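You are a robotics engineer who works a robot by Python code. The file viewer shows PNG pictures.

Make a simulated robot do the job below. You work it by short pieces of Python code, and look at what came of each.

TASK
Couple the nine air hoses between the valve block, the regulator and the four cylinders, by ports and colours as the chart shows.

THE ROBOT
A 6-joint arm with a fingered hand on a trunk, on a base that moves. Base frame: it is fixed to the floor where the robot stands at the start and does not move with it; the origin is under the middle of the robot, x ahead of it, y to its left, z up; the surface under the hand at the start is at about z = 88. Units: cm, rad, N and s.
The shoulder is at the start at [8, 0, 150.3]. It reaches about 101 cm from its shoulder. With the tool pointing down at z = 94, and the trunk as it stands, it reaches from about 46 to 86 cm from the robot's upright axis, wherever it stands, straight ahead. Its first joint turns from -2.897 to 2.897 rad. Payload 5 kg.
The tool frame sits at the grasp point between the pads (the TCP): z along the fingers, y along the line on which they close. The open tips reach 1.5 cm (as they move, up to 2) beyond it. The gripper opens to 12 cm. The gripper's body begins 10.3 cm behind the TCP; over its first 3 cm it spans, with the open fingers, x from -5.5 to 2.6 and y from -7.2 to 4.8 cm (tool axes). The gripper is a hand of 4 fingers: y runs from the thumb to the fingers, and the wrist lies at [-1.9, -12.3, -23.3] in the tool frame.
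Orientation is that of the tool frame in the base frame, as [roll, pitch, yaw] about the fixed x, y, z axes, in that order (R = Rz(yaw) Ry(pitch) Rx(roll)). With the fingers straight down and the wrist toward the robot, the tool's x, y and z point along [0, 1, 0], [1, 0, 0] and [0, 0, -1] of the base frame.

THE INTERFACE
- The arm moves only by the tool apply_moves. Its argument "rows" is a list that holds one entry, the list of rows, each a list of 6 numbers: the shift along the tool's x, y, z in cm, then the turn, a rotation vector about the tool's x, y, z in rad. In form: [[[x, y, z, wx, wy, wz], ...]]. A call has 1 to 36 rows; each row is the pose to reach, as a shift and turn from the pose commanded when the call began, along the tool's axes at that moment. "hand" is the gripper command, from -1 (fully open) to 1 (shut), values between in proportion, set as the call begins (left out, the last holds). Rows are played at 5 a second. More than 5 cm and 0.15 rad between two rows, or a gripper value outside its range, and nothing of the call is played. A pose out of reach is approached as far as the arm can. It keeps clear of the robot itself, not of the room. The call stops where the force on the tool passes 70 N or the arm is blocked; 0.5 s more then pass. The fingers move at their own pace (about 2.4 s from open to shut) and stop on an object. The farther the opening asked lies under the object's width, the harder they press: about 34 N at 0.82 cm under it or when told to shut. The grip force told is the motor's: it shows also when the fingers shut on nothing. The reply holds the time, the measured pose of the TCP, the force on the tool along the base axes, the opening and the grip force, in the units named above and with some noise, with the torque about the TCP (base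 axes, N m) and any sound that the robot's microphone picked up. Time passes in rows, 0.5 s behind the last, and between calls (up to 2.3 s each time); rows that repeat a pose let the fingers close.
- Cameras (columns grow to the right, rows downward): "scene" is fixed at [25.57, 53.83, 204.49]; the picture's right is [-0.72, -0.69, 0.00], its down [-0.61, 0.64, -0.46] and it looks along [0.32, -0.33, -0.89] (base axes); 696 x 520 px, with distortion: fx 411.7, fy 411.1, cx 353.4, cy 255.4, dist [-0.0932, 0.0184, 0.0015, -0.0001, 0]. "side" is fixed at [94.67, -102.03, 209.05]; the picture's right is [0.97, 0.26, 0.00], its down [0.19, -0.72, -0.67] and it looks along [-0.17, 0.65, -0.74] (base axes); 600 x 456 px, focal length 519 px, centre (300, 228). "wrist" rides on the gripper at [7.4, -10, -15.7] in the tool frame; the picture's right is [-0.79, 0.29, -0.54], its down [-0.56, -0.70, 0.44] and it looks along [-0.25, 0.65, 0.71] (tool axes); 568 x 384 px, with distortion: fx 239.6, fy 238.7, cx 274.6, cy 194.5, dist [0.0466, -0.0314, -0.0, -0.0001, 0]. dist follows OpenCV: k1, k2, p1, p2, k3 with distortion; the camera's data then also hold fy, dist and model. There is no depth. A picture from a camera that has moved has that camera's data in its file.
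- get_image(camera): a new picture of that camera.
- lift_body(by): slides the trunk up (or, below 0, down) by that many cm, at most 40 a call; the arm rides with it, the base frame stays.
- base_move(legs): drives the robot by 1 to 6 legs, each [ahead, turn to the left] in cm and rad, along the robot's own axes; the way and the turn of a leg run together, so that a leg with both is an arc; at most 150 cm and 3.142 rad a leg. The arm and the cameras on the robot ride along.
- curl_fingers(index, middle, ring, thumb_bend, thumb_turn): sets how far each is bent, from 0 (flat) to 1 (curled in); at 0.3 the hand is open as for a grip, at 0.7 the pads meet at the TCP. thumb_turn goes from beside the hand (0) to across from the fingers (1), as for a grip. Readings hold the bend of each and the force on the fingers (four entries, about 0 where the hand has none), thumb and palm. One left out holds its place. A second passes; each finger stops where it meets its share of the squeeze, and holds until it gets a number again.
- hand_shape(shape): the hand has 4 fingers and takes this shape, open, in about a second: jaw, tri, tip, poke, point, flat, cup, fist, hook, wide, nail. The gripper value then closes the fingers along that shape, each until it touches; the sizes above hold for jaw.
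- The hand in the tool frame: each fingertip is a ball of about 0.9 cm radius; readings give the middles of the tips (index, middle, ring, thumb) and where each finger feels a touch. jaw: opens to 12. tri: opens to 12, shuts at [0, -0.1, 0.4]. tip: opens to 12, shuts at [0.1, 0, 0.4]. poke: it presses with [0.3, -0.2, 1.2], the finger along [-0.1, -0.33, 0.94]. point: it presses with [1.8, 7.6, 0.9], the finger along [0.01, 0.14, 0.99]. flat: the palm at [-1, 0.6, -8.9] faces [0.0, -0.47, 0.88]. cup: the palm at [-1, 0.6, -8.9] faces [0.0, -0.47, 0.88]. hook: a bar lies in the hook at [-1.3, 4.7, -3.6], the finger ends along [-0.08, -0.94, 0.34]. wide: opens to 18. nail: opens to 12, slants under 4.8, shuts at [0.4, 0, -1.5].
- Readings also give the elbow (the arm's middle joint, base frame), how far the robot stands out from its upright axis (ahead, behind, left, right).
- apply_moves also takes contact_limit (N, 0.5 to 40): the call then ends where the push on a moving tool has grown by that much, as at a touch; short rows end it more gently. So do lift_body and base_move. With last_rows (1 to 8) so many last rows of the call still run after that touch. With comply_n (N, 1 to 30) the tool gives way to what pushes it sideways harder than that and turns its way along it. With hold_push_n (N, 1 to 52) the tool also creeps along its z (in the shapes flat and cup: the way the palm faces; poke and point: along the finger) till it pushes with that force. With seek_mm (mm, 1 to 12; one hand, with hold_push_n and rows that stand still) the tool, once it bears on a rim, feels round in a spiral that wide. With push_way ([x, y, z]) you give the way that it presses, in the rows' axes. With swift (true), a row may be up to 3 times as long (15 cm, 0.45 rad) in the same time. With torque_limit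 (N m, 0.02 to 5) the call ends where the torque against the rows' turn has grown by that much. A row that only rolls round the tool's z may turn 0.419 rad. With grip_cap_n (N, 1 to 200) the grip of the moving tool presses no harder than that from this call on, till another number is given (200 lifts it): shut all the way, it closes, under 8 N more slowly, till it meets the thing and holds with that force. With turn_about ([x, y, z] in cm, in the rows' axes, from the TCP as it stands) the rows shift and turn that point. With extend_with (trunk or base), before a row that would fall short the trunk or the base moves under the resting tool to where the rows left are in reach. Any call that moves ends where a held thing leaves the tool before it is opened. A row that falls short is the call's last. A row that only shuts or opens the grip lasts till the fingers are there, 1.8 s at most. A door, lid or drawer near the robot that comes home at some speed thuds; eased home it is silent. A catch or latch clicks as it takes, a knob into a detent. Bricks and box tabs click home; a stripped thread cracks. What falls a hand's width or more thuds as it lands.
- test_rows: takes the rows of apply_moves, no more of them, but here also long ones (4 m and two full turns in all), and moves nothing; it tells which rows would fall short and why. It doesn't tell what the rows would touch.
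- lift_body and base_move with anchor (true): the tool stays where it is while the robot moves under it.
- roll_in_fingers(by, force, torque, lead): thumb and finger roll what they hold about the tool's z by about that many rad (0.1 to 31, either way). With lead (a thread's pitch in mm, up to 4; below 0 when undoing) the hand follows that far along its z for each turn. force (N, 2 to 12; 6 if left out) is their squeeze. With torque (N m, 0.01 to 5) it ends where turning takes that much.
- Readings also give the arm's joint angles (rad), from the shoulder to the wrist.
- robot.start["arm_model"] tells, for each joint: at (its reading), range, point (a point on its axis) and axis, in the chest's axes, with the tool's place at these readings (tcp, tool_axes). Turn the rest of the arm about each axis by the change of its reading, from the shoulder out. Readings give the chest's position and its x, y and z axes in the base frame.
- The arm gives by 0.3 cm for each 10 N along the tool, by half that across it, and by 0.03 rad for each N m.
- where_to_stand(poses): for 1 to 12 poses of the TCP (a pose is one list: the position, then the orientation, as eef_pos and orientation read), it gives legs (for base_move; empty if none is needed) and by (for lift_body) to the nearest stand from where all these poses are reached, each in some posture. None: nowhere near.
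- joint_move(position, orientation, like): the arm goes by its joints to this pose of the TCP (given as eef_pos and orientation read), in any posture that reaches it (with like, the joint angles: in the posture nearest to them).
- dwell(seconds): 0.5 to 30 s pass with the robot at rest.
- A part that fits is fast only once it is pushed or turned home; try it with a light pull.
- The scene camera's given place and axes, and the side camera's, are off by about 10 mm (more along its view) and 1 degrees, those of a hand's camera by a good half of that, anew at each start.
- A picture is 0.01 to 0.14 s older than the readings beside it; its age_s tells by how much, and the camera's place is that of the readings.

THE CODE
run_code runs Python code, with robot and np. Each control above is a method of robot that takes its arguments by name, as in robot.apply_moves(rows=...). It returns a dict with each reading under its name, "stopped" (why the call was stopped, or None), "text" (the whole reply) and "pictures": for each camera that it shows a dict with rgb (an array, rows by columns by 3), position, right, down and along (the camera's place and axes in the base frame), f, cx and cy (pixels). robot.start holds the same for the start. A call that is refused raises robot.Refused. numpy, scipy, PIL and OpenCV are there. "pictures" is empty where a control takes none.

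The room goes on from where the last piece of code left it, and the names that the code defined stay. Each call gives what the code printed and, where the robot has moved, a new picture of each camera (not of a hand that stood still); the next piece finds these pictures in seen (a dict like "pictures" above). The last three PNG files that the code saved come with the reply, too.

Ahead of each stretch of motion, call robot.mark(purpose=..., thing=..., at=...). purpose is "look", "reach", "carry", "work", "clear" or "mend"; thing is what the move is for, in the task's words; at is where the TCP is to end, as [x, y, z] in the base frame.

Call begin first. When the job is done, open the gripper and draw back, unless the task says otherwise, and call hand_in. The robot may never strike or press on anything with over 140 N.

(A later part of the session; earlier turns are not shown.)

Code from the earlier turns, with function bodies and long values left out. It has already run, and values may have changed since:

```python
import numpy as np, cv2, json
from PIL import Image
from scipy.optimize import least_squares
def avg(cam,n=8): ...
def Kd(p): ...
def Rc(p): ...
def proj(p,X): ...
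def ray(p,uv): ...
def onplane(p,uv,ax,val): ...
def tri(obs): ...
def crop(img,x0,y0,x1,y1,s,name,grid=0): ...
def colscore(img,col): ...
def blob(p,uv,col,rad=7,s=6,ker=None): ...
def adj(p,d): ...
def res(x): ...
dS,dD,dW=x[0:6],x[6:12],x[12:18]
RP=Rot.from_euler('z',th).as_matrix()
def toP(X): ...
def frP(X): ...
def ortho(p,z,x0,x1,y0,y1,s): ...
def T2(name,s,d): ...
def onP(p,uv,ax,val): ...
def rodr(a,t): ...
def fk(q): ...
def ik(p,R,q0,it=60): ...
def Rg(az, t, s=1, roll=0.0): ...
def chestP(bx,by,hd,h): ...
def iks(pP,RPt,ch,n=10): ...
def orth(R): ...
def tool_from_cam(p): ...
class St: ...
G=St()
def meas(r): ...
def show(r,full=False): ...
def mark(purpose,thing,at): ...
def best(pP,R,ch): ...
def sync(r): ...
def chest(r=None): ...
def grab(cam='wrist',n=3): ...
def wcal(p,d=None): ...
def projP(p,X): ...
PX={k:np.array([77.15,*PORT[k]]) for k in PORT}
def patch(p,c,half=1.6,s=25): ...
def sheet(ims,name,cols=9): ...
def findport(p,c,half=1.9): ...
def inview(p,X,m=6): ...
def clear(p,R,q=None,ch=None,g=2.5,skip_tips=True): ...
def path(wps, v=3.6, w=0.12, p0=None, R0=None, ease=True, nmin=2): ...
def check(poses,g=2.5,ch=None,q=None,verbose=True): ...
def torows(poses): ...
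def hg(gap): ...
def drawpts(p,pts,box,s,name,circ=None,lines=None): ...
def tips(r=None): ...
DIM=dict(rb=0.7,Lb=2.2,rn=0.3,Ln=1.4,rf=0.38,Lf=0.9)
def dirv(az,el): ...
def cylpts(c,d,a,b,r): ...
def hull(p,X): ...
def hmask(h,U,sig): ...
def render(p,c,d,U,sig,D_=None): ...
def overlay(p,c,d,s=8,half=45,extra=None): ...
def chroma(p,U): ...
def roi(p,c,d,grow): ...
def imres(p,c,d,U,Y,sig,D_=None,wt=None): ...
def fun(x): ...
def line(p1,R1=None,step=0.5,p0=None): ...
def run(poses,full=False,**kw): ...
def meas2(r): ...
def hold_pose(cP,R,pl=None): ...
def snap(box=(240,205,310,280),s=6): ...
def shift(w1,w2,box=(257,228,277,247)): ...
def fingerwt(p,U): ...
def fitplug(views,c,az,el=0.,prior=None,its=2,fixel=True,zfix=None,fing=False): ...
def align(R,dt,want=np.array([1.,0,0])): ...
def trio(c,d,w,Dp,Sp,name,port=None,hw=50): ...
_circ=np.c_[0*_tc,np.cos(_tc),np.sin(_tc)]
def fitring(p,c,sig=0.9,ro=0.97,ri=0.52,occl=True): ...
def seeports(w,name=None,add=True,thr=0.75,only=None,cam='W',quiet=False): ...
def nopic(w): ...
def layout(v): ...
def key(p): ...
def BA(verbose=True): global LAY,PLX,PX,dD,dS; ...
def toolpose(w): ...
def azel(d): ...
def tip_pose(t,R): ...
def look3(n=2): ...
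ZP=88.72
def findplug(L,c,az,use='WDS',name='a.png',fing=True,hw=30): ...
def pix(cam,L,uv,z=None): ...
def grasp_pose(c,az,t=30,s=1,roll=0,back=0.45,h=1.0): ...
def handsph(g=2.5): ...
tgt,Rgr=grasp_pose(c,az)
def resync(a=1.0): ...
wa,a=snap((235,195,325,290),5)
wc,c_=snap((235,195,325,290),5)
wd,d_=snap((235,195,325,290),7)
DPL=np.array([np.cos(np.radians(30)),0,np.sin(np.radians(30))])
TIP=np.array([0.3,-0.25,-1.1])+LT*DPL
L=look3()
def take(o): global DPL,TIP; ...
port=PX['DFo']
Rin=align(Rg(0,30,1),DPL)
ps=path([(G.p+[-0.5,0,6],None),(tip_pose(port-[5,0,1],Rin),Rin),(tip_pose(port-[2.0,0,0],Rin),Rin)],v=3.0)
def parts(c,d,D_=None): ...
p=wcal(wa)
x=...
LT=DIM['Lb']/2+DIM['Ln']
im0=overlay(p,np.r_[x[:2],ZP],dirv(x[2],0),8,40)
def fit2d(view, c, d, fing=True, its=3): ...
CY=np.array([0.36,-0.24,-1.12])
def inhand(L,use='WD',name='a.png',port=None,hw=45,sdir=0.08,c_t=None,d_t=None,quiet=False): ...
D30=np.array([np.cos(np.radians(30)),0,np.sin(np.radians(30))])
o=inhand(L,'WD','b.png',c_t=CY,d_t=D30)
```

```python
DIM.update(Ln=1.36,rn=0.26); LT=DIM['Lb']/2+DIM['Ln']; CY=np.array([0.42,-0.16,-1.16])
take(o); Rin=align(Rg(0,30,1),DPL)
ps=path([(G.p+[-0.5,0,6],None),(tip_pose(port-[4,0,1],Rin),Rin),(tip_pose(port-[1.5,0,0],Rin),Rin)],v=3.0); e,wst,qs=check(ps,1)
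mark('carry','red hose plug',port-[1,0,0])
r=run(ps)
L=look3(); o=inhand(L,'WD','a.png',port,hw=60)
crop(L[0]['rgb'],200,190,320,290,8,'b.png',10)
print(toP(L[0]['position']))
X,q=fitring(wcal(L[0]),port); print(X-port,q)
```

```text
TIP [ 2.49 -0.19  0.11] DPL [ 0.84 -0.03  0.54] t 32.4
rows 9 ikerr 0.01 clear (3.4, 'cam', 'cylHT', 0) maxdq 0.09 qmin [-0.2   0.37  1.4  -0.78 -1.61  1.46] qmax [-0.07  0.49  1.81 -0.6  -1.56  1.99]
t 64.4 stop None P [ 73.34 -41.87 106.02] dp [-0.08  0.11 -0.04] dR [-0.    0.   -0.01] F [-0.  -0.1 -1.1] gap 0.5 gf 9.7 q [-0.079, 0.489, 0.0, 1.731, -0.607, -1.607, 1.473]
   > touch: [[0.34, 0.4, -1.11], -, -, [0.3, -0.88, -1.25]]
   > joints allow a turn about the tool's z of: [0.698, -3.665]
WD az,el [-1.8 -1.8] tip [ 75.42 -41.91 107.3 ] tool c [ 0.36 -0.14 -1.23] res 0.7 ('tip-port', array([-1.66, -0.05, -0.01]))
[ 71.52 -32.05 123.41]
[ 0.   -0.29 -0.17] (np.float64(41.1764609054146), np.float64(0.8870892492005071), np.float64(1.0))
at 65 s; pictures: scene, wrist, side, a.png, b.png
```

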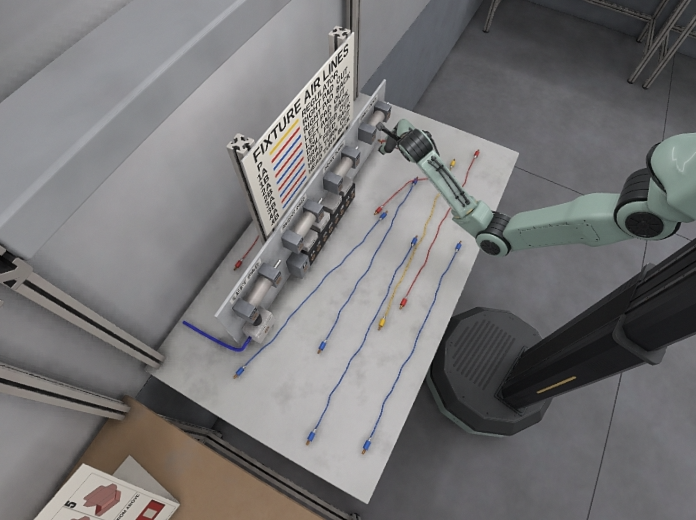

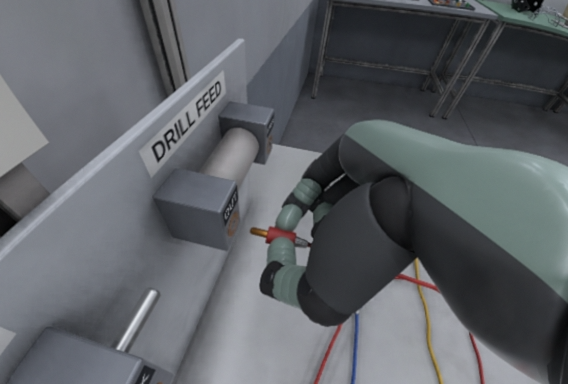

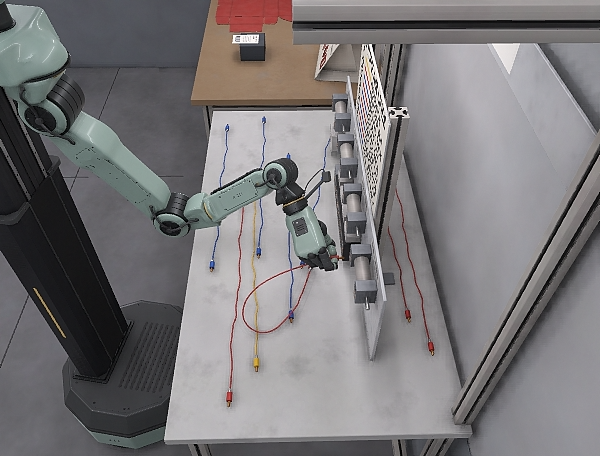

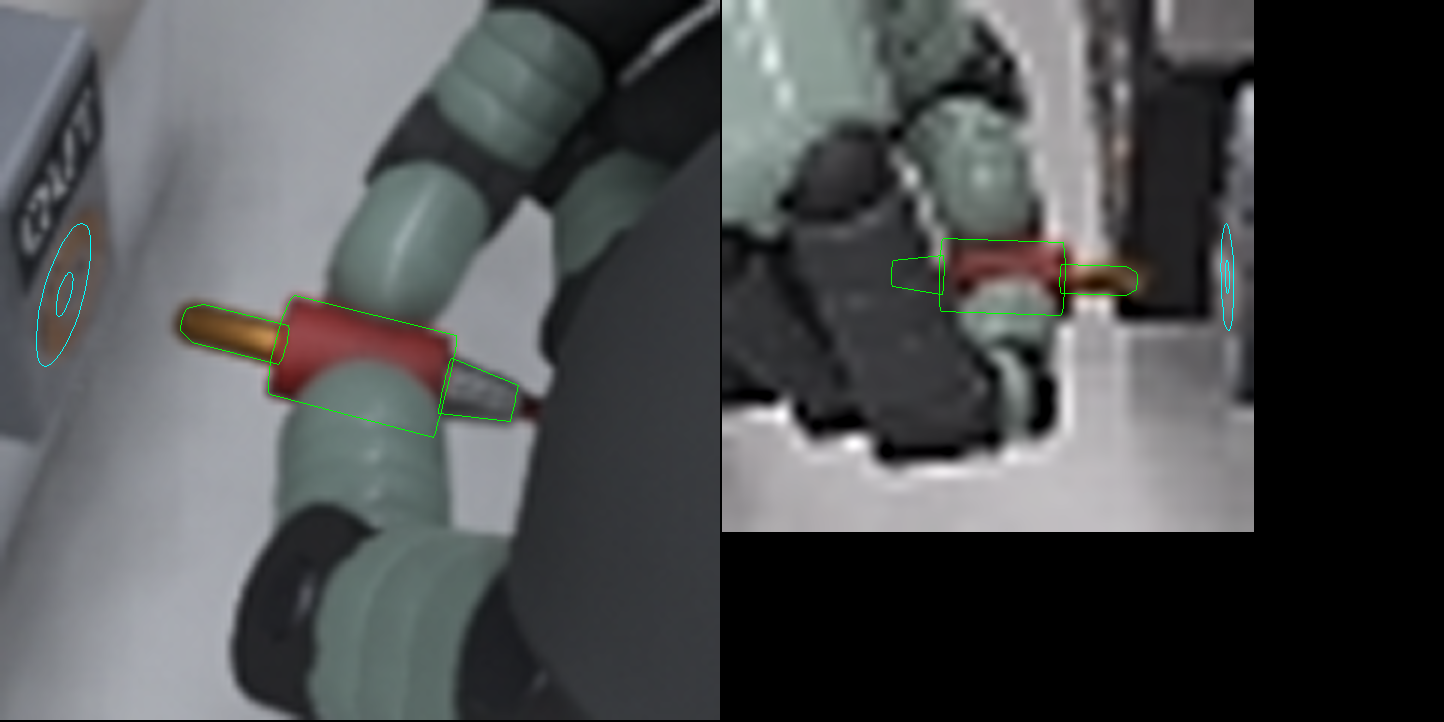

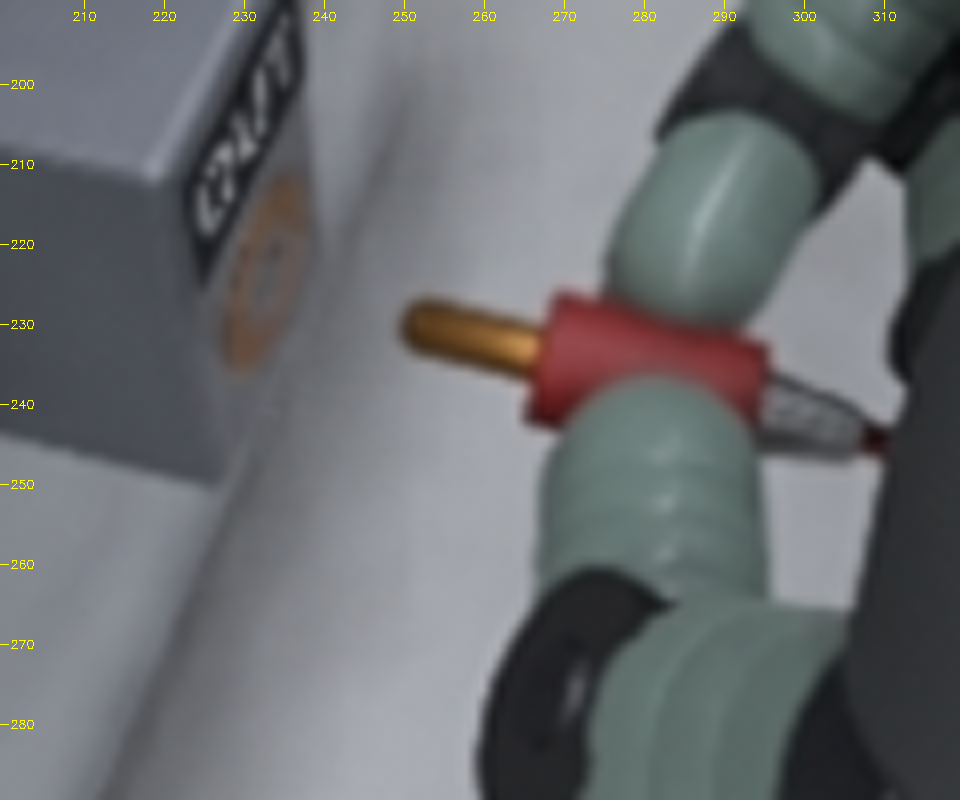

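```python
def ringshift(w,k):
    # shift the wrist picture's camera so that the port's ring falls on the model
    p=wcal(w); X,q=fitring(p,PX[k]); v=PX[k]-toP(p['position']); v/=np.linalg.norm(v); e=X-PX[k]; e=e-(e@v)*v
    print('ring',k,'shift',e.round(2),np.round(q,2))
    w2=dict(w); 
    if q[1]>0.6 and q[2]>0.5 and np.linalg.norm(e)<0.6: w2['position']=w['position']-frP(e); w2['shift']=-e
    else: print('RING NOT USED')
    return w2
def toolpose(w):
    sh=w.get('shift',np.zeros(3)); p,R=tool_from_cam(w); pe,Re=meas(G.last); return 0.5*(toP(p)+pe+sh),orth(RP.T@R+Re)
seeports(L[0],quiet=True,only=['DFo'])
L2=(ringshift(L[0],'DFo'),L[1],L[2]); inhand(L2,'W',None,port); o=inhand(L2,'WD','a.png',port,hw=60)
take(o); e_start=toP(G.last['eef_pos']); gap=port[0]-o[2][0]
Rin=align(G.R,DPL)
mark('work','red hose plug into DRILL FEED OUT',port-[1,0,0])
r=run(path([(tip_pose(port-[0.45,0,0],Rin),Rin)],v=0.6))
ps=[(tip_pose(port+[-0.45+0.15*i,0,0],Rin),Rin) for i in range(1,14)]
r=run(ps,contact_limit=4,full=True); print('moved',toP(r['eef_pos'])-e_start,'gap was',gap)
L=look3(); a=crop(L[0]['rgb'],215,190,320,290,8,'b.png',10)
```

```text
ring DFo shift [-0.08 -0.15  0.06] [41.18  0.89  1.  ]
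W az,el [-0.6 -0. ] tip [ 75.5  -41.73 107.29] tool c [ 0.36 -0.13 -1.22] res 0.2 ('tip-port', array([-1.58,  0.13, -0.01]))
WD az,el [-1.9 -2.1] tip [ 75.5  -41.79 107.18] tool c [ 0.35 -0.11 -1.2 ] res 0.5 ('tip-port', array([-1.58,  0.06, -0.12]))
TIP [ 2.36 -0.13  0.18] DPL [ 0.83 -0.01  0.56] t 34.3
t 65.8 stop None P [ 74.48 -42.01 106.1 ] dp [-0.1  -0.04 -0.02] dR [-0. -0. -0.] F [ 0.3 -0.6  0.6] gap 0.45 gf 9.2 q [-0.066, 0.485, 0.0, 1.721, -0.578, -1.545, 1.477]
   > touch: [[0.36, 0.36, -1.23], -, -, [0.19, -0.99, -1.36]]
   > joints allow a turn about the tool's z of: [0.873, -3.665]
t 68.0 stop stopped in row 9: the force on the tool changed by as much as was asked; the commanded pose now lies on the row's line, as far along as the tool got P [ 75.37 -42.09 106.15] dp [ 0.   -0.12  0.03] dR [ 0. -0.  0.] F [ 0.1 -0.3  0.8] gap 0.46 gf 13.8 q [-0.068, 0.503, 0.0, 1.689, -0.579, -1.534, 1.485]
t: 68.0
eef_pos: [84.29, -18.65, 106.15]
orientation: [-3.14, -0.601, 0.287]
wrist_force: [0.2, -0.3, 0.8]
moment: [0.01, -0.01, 0.0]
finger_gap: 0.46
finger_force: 13.8
shape: nail
bend: [0.74, 1.0, 1.0, 0.48, 1.0]
finger forces: [12.9, 0.0, 0.1, 0.0, 12.3, 0.0]
fingertips: [[0.49, 0.98, -1.43], [-1.11, -0.31, -7.0], [-3.26, -0.52, -7.76], [0.21, -1.49, -1.7]]
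touch: [[0.48, 0.36, -0.93], -, -, [0.26, -0.78, -1.15]]
joint angles: [-0.068, 0.503, 0.0, 1.689, -0.579, -1.534, 1.485]
elbow: [37.58, -16.31, 107.4]
joints allow a turn about the tool's z of: [0.873, -3.84]
trunk travel left (down, up): [-69.3, 14.7]
robot x, y, heading: [6.65, -21.01, 0.108]
stands out: [78.8, 29.6, 33.8, 33.8]
chest position: [6.54, -20.98, 141.41]
chest axes: [[0.9944, 0.1052, 0.0003], [-0.1052, 0.9944, 0.0001], [-0.0002, -0.0001, 1.0]]
stopped in row 9: the force on the tool changed by as much as was asked; the commanded pose now lies on the row's line, as far along as the tool got
moved [ 2.03 -0.22  0.13] gap was 1.580082063719118
at 68 s; pictures: scene, wrist, side, a.png, b.png
```

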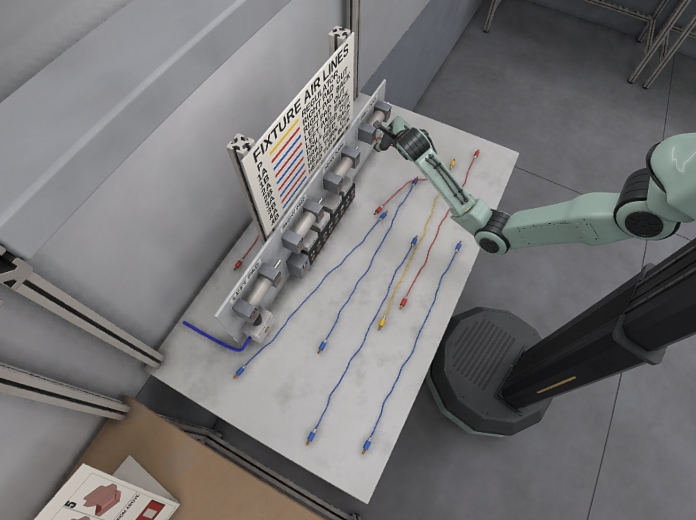

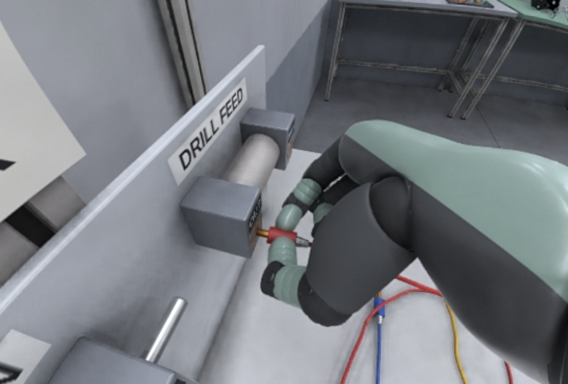

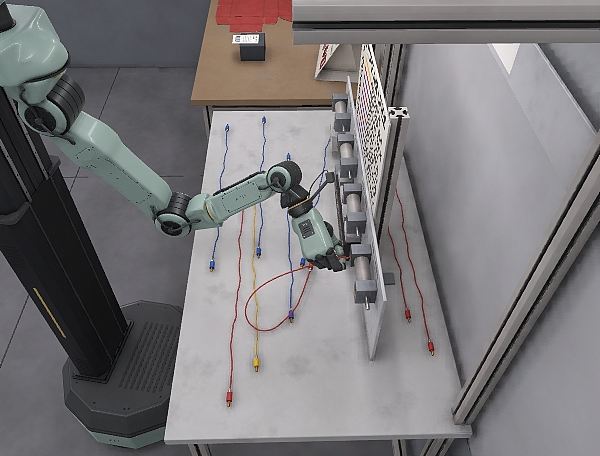

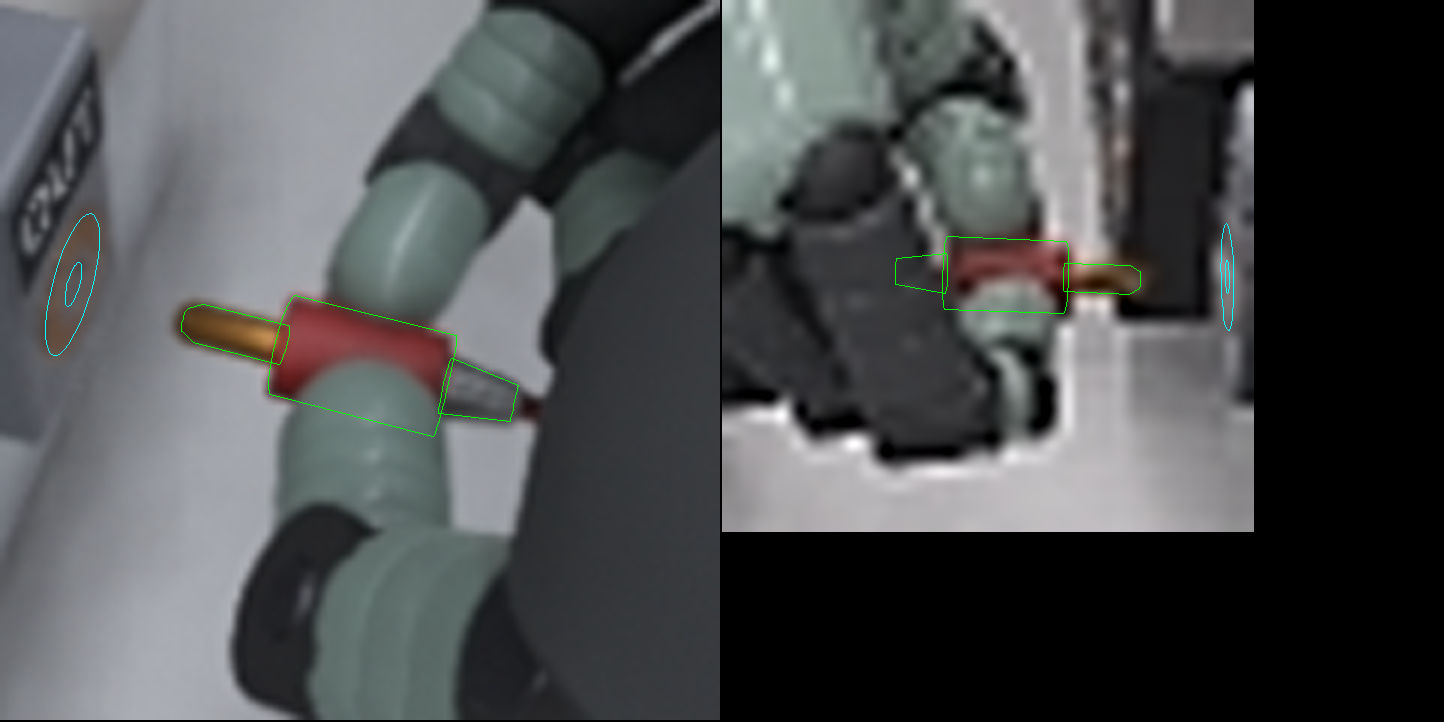

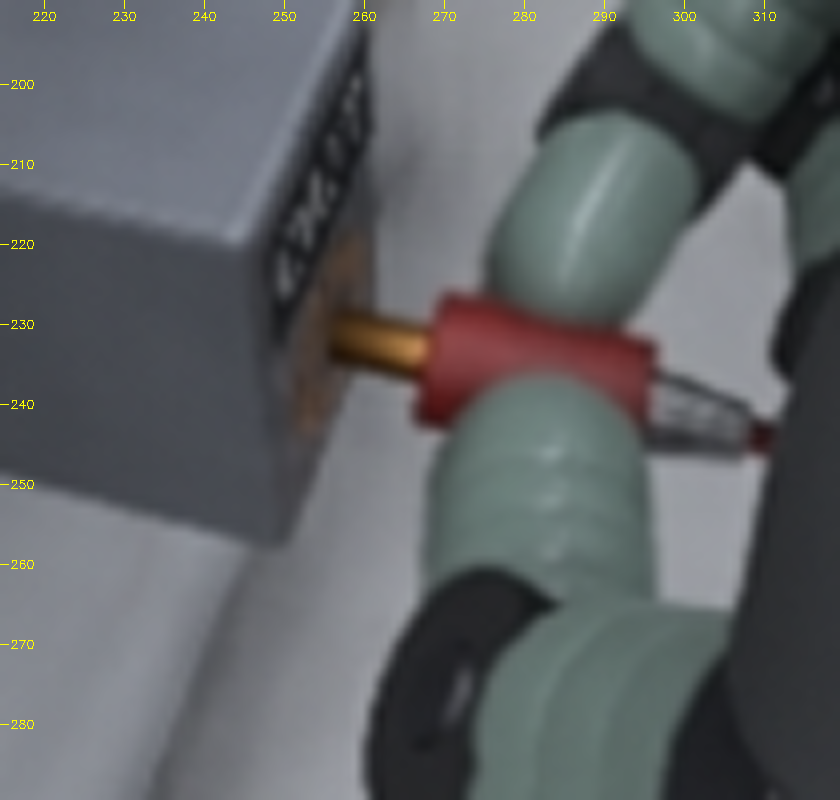

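```python
e1=toP(G.last['eef_pos'])
ps=[(G.p.copy(),G.R)]*2+[(G.p+[0.15*i,0,0],G.R) for i in range(1,11)]
r=run(ps,hand=1.0,grip_cap_n=24,contact_limit=15,full=True); print('moved',toP(r['eef_pos'])-e1)
L=look3(); a=crop(L[0]['rgb'],215,190,320,290,8,'b.png',10)
```

```text
t 70.8 stop stopped in row 11: the force on the tool changed by as much as was asked; the commanded pose now lies on the row's line, as far along as the tool got P [ 75.91 -41.97 106.24] dp [0.   0.   0.12] dR [-0.   -0.01  0.  ] F [-6.8  1.1  2.9] gap 0.52 gf 24.5 q [-0.072, 0.517, 0.0, 1.665, -0.583, -1.527, 1.492]
t: 70.8
eef_pos: [84.77, -18.38, 106.24]
orientation: [-3.141, -0.604, 0.286]
wrist_force: [-6.8, -0.9, 2.9]
moment: [-0.01, -0.07, 0.01]
finger_gap: 0.52
finger_force: 24.5
shape: nail
bend: [0.75, 1.0, 1.0, 0.48, 1.0]
finger forces: [22.5, 0.0, 0.0, 0.0, 24.0, 0.0]
fingertips: [[0.49, 0.98, -1.43], [-1.11, -0.31, -7.0], [-3.26, -0.52, -7.76], [0.07, -1.5, -1.66]]
touch: [[0.38, 0.48, -0.91], -, -, [0.34, -0.76, -1.09]]
joint angles: [-0.072, 0.517, 0.0, 1.665, -0.583, -1.527, 1.492]
elbow: [37.4, -16.3, 108.0]
joints allow a turn about the tool's z of: [1.047, -3.84]
trunk travel left (down, up): [-69.3, 14.7]
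robot x, y, heading: [6.66, -21.01, 0.108]
stands out: [79.4, 29.6, 33.8, 33.8]
chest position: [6.38, -21.02, 141.3]
chest axes: [[0.9945, 0.1052, 0.0011], [-0.1052, 0.9945, 0.0001], [-0.0011, -0.0002, 1.0]]
stopped in row 11: the force on the tool changed by as much as was asked; the commanded pose now lies on the row's line, as far along as the tool got
moved [0.54 0.12 0.09]
at 71 s; pictures: scene, wrist, side, b.png
```

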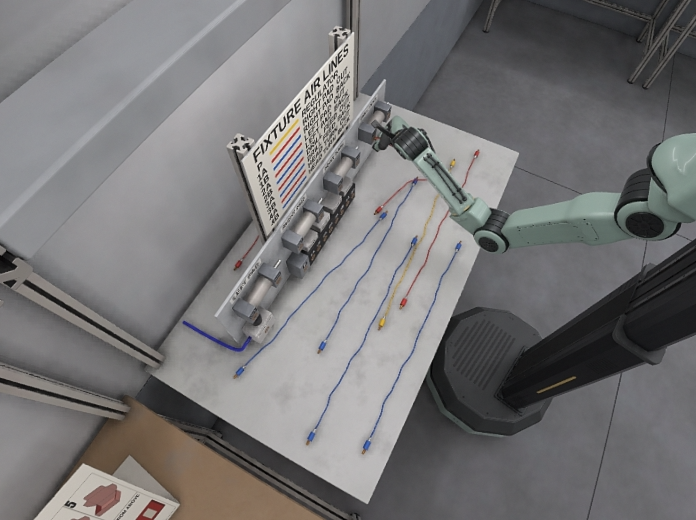

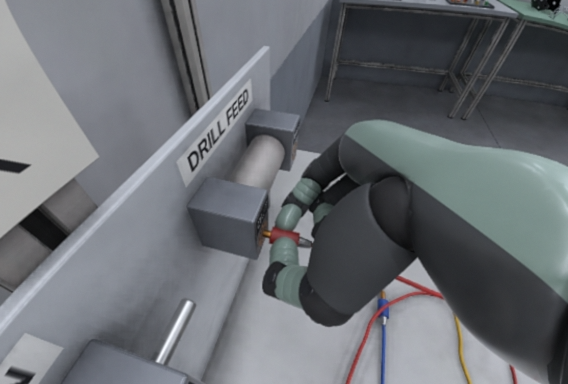

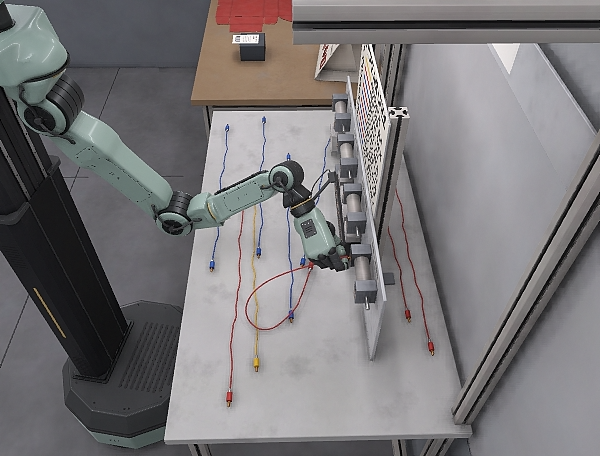

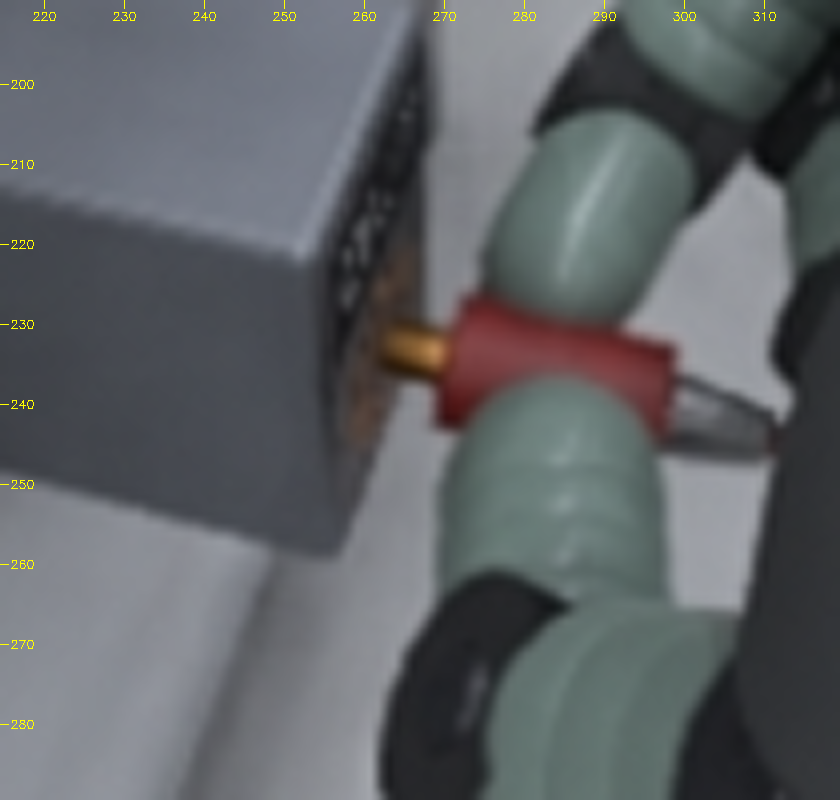

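```python
e1=toP(G.last['eef_pos'])
ps=[(G.p+[0,0.03,0.08],G.R)]*2+[(G.p+[0.15*i,0.05,0.12],G.R) for i in range(1,12)]
r=run(ps,hand=1.0,grip_cap_n=200,contact_limit=19,full=True); print('moved',toP(r['eef_pos'])-e1)
L=look3(); a=crop(L[0]['rgb'],215,190,320,290,8,'b.png',10)
```

```text
t 74.0 stop stopped in row 13: the force on the tool changed by as much as was asked; the commanded pose now lies on the row's line, as far along as the tool got P [ 76.54 -42.03 106.24] dp [ 0.  -0.1 -0. ] dR [-0.   -0.01  0.  ] F [-9.   1.2  2. ] gap 0.47 gf 33.8 q [-0.073, 0.531, 0.0, 1.637, -0.585, -1.518, 1.501]
t: 74.0
eef_pos: [85.39, -18.25, 106.24]
orientation: [3.14, -0.604, 0.287]
wrist_force: [-9.0, -1.4, 2.0]
moment: [0.01, -0.08, 0.03]
finger_gap: 0.47
finger_force: 33.8
shape: nail
bend: [0.75, 1.0, 1.0, 0.48, 1.0]
finger forces: [31.8, 0.0, 0.1, 0.0, 33.4, 0.0]
fingertips: [[0.49, 0.98, -1.43], [-1.11, -0.31, -7.0], [-3.26, -0.52, -7.76], [0.04, -1.46, -1.7]]
touch: [[0.48, 0.48, -0.93], -, -, [0.21, -0.77, -1.14]]
joint angles: [-0.073, 0.531, 0.0, 1.637, -0.585, -1.518, 1.501]
elbow: [38.27, -15.9, 108.24]
joints allow a turn about the tool's z of: [1.047, -4.014]
trunk travel left (down, up): [-69.3, 14.7]
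robot x, y, heading: [6.68, -21.01, 0.108]
stands out: [80.0, 29.6, 33.8, 33.8]
chest position: [6.41, -20.96, 141.36]
chest axes: [[0.9944, 0.1053, 0.0019], [-0.1053, 0.9944, 0.0001], [-0.0018, -0.0003, 1.0]]
heard: snap
stopped in row 13: the force on the tool changed by as much as was asked; the commanded pose now lies on the row's line, as far along as the tool got
moved [ 0.63 -0.05  0.  ]
at 74 s; pictures: scene, wrist, side, b.png
```

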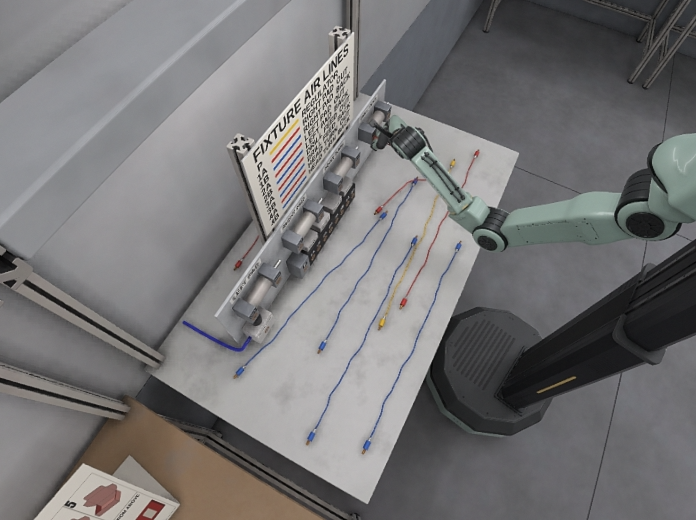

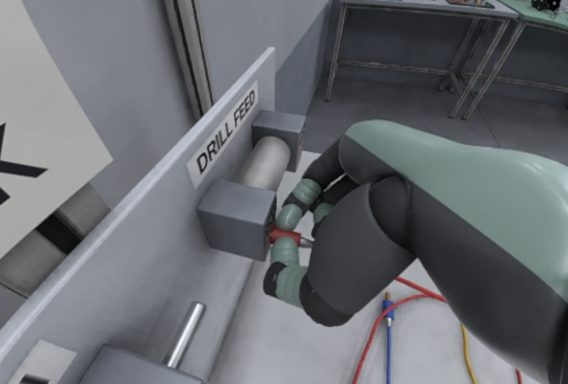

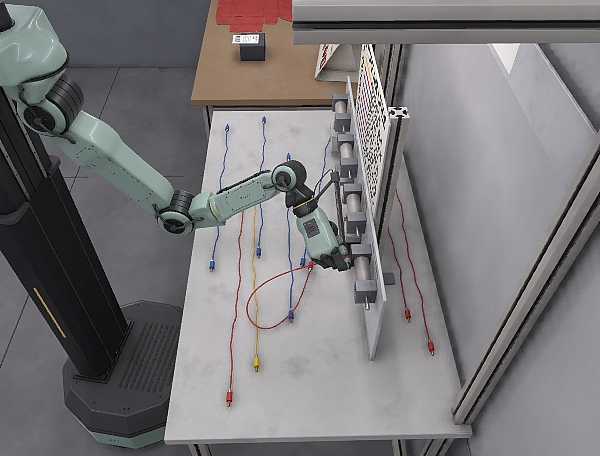

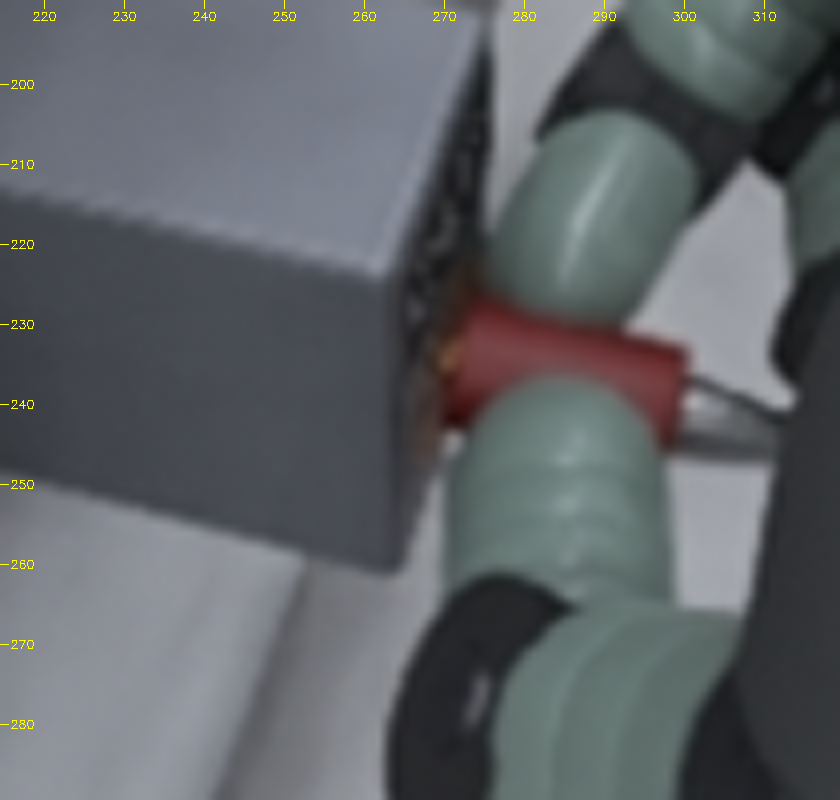

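```python
e1=toP(G.last['eef_pos']); wh=L[0]
ps=[(G.p+[-0.15*i,0,0],G.R) for i in range(1,5)]; ps+=[ps[-1]]*2
r=run(ps,full=True); print('moved',toP(r['eef_pos'])-e1)
L=look3(); a=crop(L[0]['rgb'],215,190,320,290,8,'b.png',10)
```

```text
t 75.7 stop None P [ 76.43 -41.97 106.15] dp [ 0.49 -0.05 -0.09] dR [-0. -0. -0.] F [4.2 0.3 2.1] gap 0.33 gf 33.6 q [-0.073, 0.527, 0.0, 1.653, -0.585, -1.527, 1.496]
t: 75.7
eef_pos: [85.27, -18.23, 106.15]
orientation: [3.141, -0.602, 0.284]
wrist_force: [3.9, 1.5, 2.1]
mean force: [3.61, 0.64, 2.56]
moment: [-0.03, 0.09, -0.06]
finger_gap: 0.33
finger_force: 33.6
shape: nail
bend: [0.74, 1.0, 1.0, 0.48, 1.0]
finger forces: [31.3, 0.0, 0.1, 0.0, 31.5, 0.0]
fingertips: [[0.52, 1.18, -1.38], [-1.11, -0.31, -7.0], [-3.26, -0.52, -7.76], [0.09, -1.42, -1.75]]
touch: [[0.57, 0.52, -0.93], -, -, [0.31, -0.79, -1.04]]
joint angles: [-0.073, 0.527, 0.0, 1.653, -0.585, -1.527, 1.496]
elbow: [37.86, -15.6, 108.03]
joints allow a turn about the tool's z of: [1.047, -3.84]
trunk travel left (down, up): [-69.3, 14.7]
robot x, y, heading: [6.66, -21.01, 0.108]
stands out: [80.0, 29.6, 33.8, 33.8]
chest position: [6.61, -20.94, 141.39]
chest axes: [[0.9945, 0.1052, -0.0004], [-0.1052, 0.9945, -0.0001], [0.0004, 0.0001, 1.0]]
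moved [-0.11  0.05 -0.09]
at 76 s; pictures: scene, wrist, side, b.png
```

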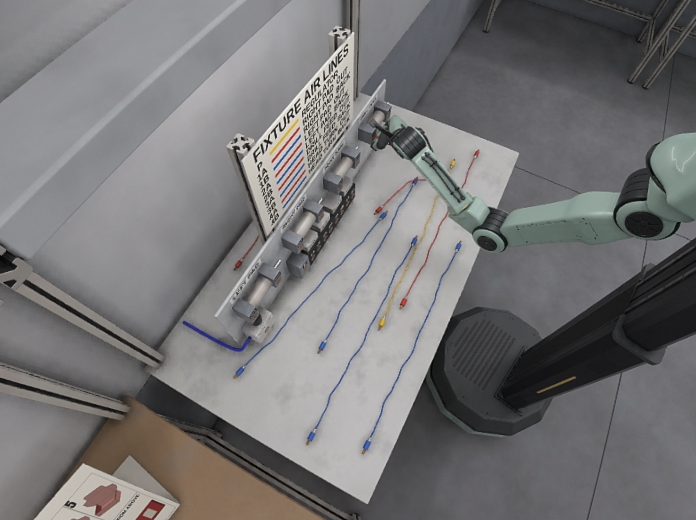

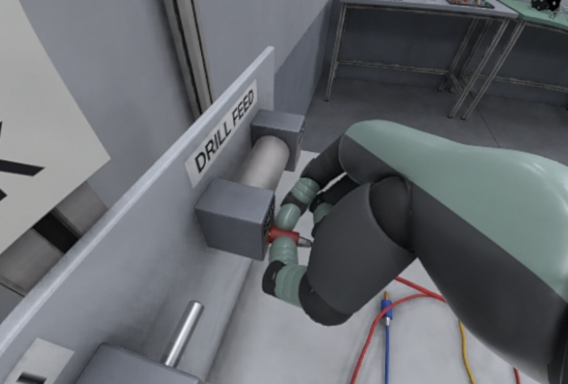

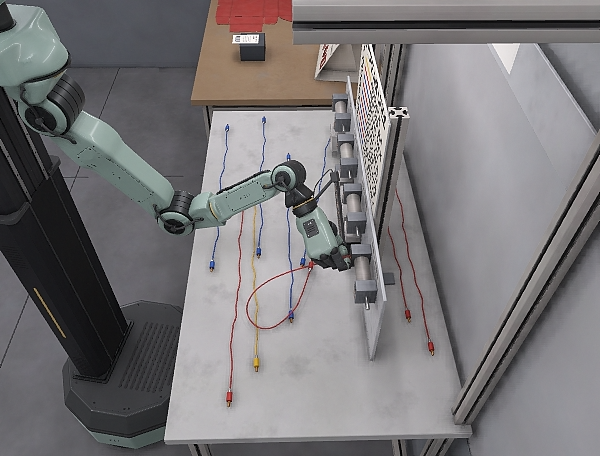

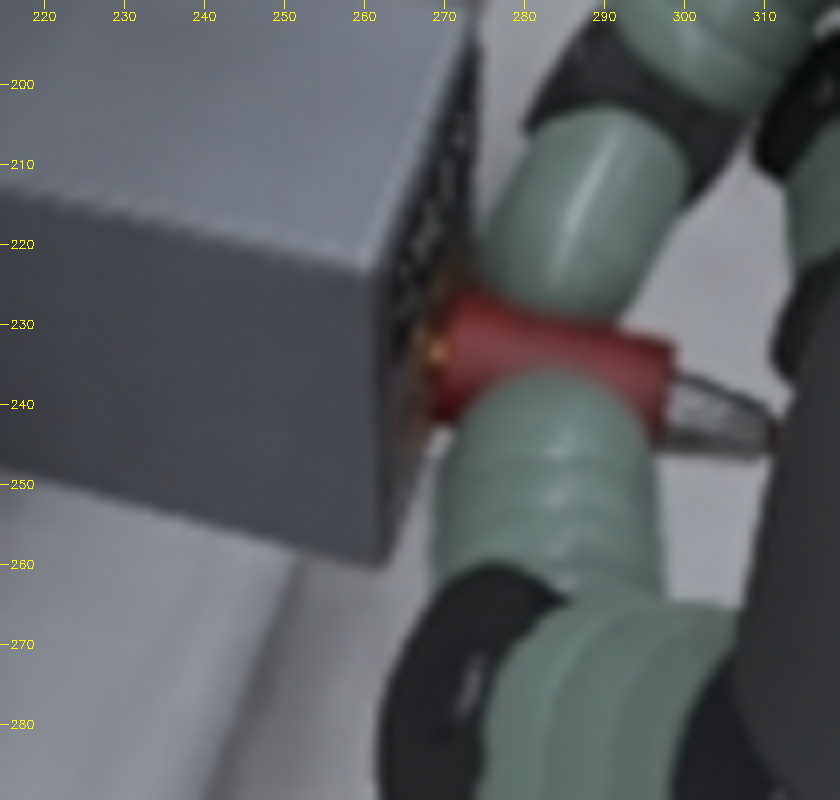

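```python
e1=toP(G.last['eef_pos'])
ps=[(G.p+[x_,0,0.08],G.R) for x_ in (0.5,1.0,1.3,1.55,1.75,1.75)]
r=run(ps,full=True); print('moved',toP(r['eef_pos'])-e1)
L=look3(); a=crop(L[0]['rgb'],215,190,320,290,8,'b.png',10)
```

```text
t 77.0 stop None P [ 76.53 -41.98 106.25] dp [-1.16 -0.06 -0.07] dR [ 0.    0.   -0.01] F [-33.1   4.9  -1.3] gap 0.41 gf 33.9 q [-0.075, 0.543, 0.0, 1.616, -0.588, -1.52, 1.508]
t: 77.0
eef_pos: [85.37, -18.21, 106.25]
orientation: [-3.14, -0.598, 0.277]
wrist_force: [-33.1, -4.8, -1.3]
moment: [0.06, -0.22, -0.08]
finger_gap: 0.41
finger_force: 33.9
shape: nail
bend: [0.75, 1.0, 1.0, 0.48, 1.0]
finger forces: [52.0, 0.0, 0.0, 0.1, 35.1, 0.0]
fingertips: [[0.46, 1.13, -1.35], [-1.11, -0.31, -7.0], [-3.26, -0.52, -7.76], [0.06, -1.48, -1.7]]
touch: [[0.56, 0.52, -0.64], -, -, [0.33, -0.75, -1.06]]
joint angles: [-0.075, 0.543, 0.0, 1.616, -0.588, -1.52, 1.508]
elbow: [38.5, -15.67, 108.43]
joints allow a turn about the tool's z of: [1.222, -4.189]
trunk travel left (down, up): [-69.3, 14.7]
robot x, y, heading: [6.62, -21.02, 0.108]
stands out: [80.0, 29.6, 33.8, 33.8]
chest position: [5.9, -21.03, 141.37]
chest axes: [[0.9945, 0.1049, 0.0045], [-0.1049, 0.9945, 0.0002], [-0.0045, -0.0006, 1.0]]
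moved [ 0.1  -0.01  0.1 ]
at 77 s; pictures: scene, wrist, side, b.png
```

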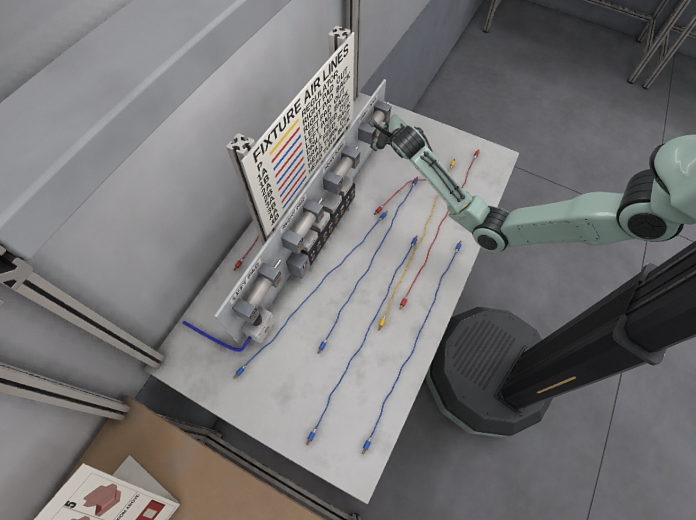

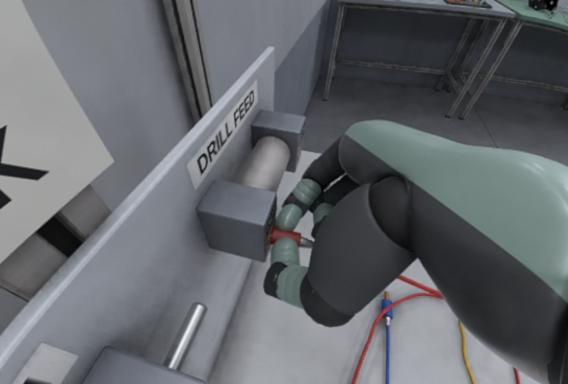

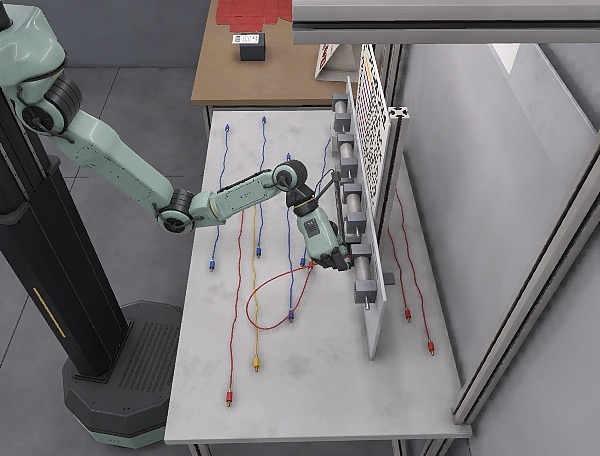

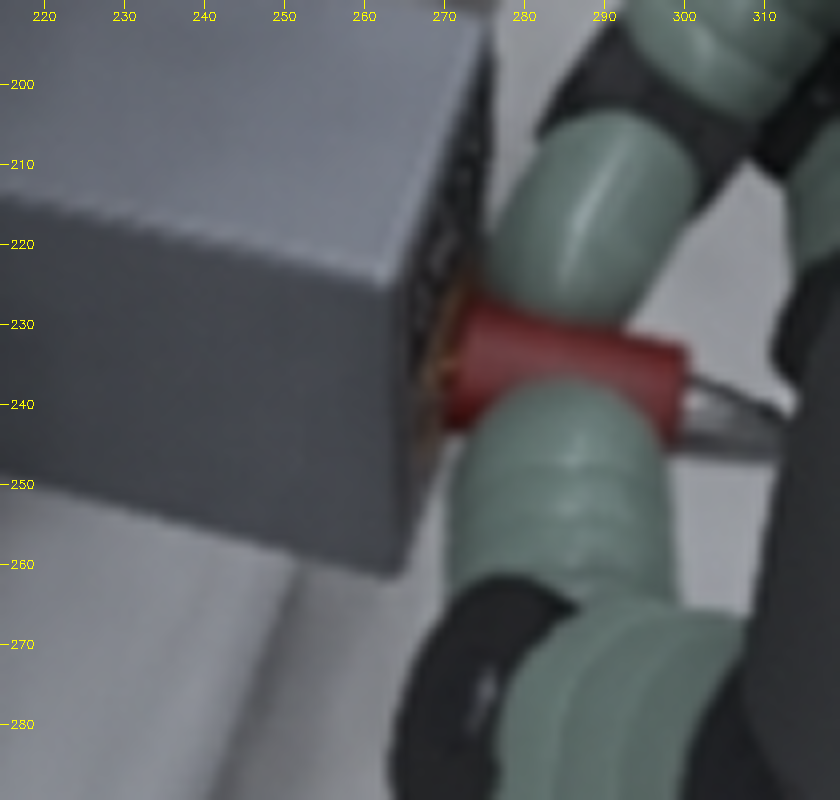

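```python
def release(gap=2.5,up=(-1.5,0,3.0),n=3):
    p,R=meas(G.last); F=toP(G.last['wrist_force'])
    tgt=G.p+np.array([F[0]/28-0.05,0,0]) if abs(F[0])>2.5 else G.p.copy()
    r=run([(tgt,G.R)]*n,hand=hg(gap))
    return r
mark('clear','red hose plug',G.p+[-5,0,4])
r=run([(G.p+[-0.6,0,0],G.R),(G.p+[-1.25,0,0],G.R)])
r=run([(G.p.copy(),G.R)]*2,hand=hg(2.6))
ps=path([(G.p+[-1.2,0,2.2],G.R),(G.p+[-7,3,3.5],Rg(15,30,1))],v=2.5); check(ps,2.6)
r=run(ps); resync(0.8)
L=look3()
def top(L,name='b.png',box=(25,105,-90,60),s=8,both=True):
    a=ortho(adj(L[2],dS),88.4,*box,s); b=ortho(adj(L[1],dD),88.4,*box,s)
    Image.fromarray(np.vstack([a,b]) if both else a).save(name)
top(L,box=(32,86,-82,52),s=10)
crop(L[1]['rgb'],320,235,375,285,12,'a.png',10)
```

```text
t 77.8 stop None P [ 76.5  -41.97 106.25] dp [ 0.06 -0.05 -0.07] dR [-0. -0.  0.] F [-7.1  0.4  1.4] gap 0.37 gf 33.9 q [-0.072, 0.529, 0.0, 1.646, -0.583, -1.522, 1.496]
   > touch: [[0.48, 0.47, -0.75], -, -, [0.16, -0.81, -1.2]]
   > joints allow a turn about the tool's z of: [1.047, -4.014]
t 79.7 stop None P [ 76.4  -42.   106.24] dp [-0.04 -0.08 -0.08] dR [ 0. -0.  0.] F [ 0.5  0.5 -1.4] gap 2.75 gf 0.1 q [-0.072, 0.527, 0.0, 1.651, -0.579, -1.522, 1.492]
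   > mean force: [-0.09, 0.05, 0.82]
   > joints allow a turn about the tool's z of: [1.047, -4.014]
rows 6 ikerr 0.01 clear (0.6, 'iDIP', 'cylDF', 0) maxdq 0.14 qmin [-0.07  0.43  1.65 -0.58 -1.69  1.13] qmax [-0.03  0.54  1.99 -0.4  -1.52  1.49]
t 81.4 stop None P [ 69.69 -38.98 109.67] dp [ 0.25 -0.05 -0.15] dR [ 0.   -0.    0.01] F [-1.  -0.2  0.2] gap 2.71 gf 0.0 q [-0.028, 0.431, 0.0, 1.984, -0.394, -1.677, 1.129]
   > joints allow a turn about the tool's z of: [0.524, -2.967]
at 81 s; pictures: scene, wrist, side, b.png, a.png
```

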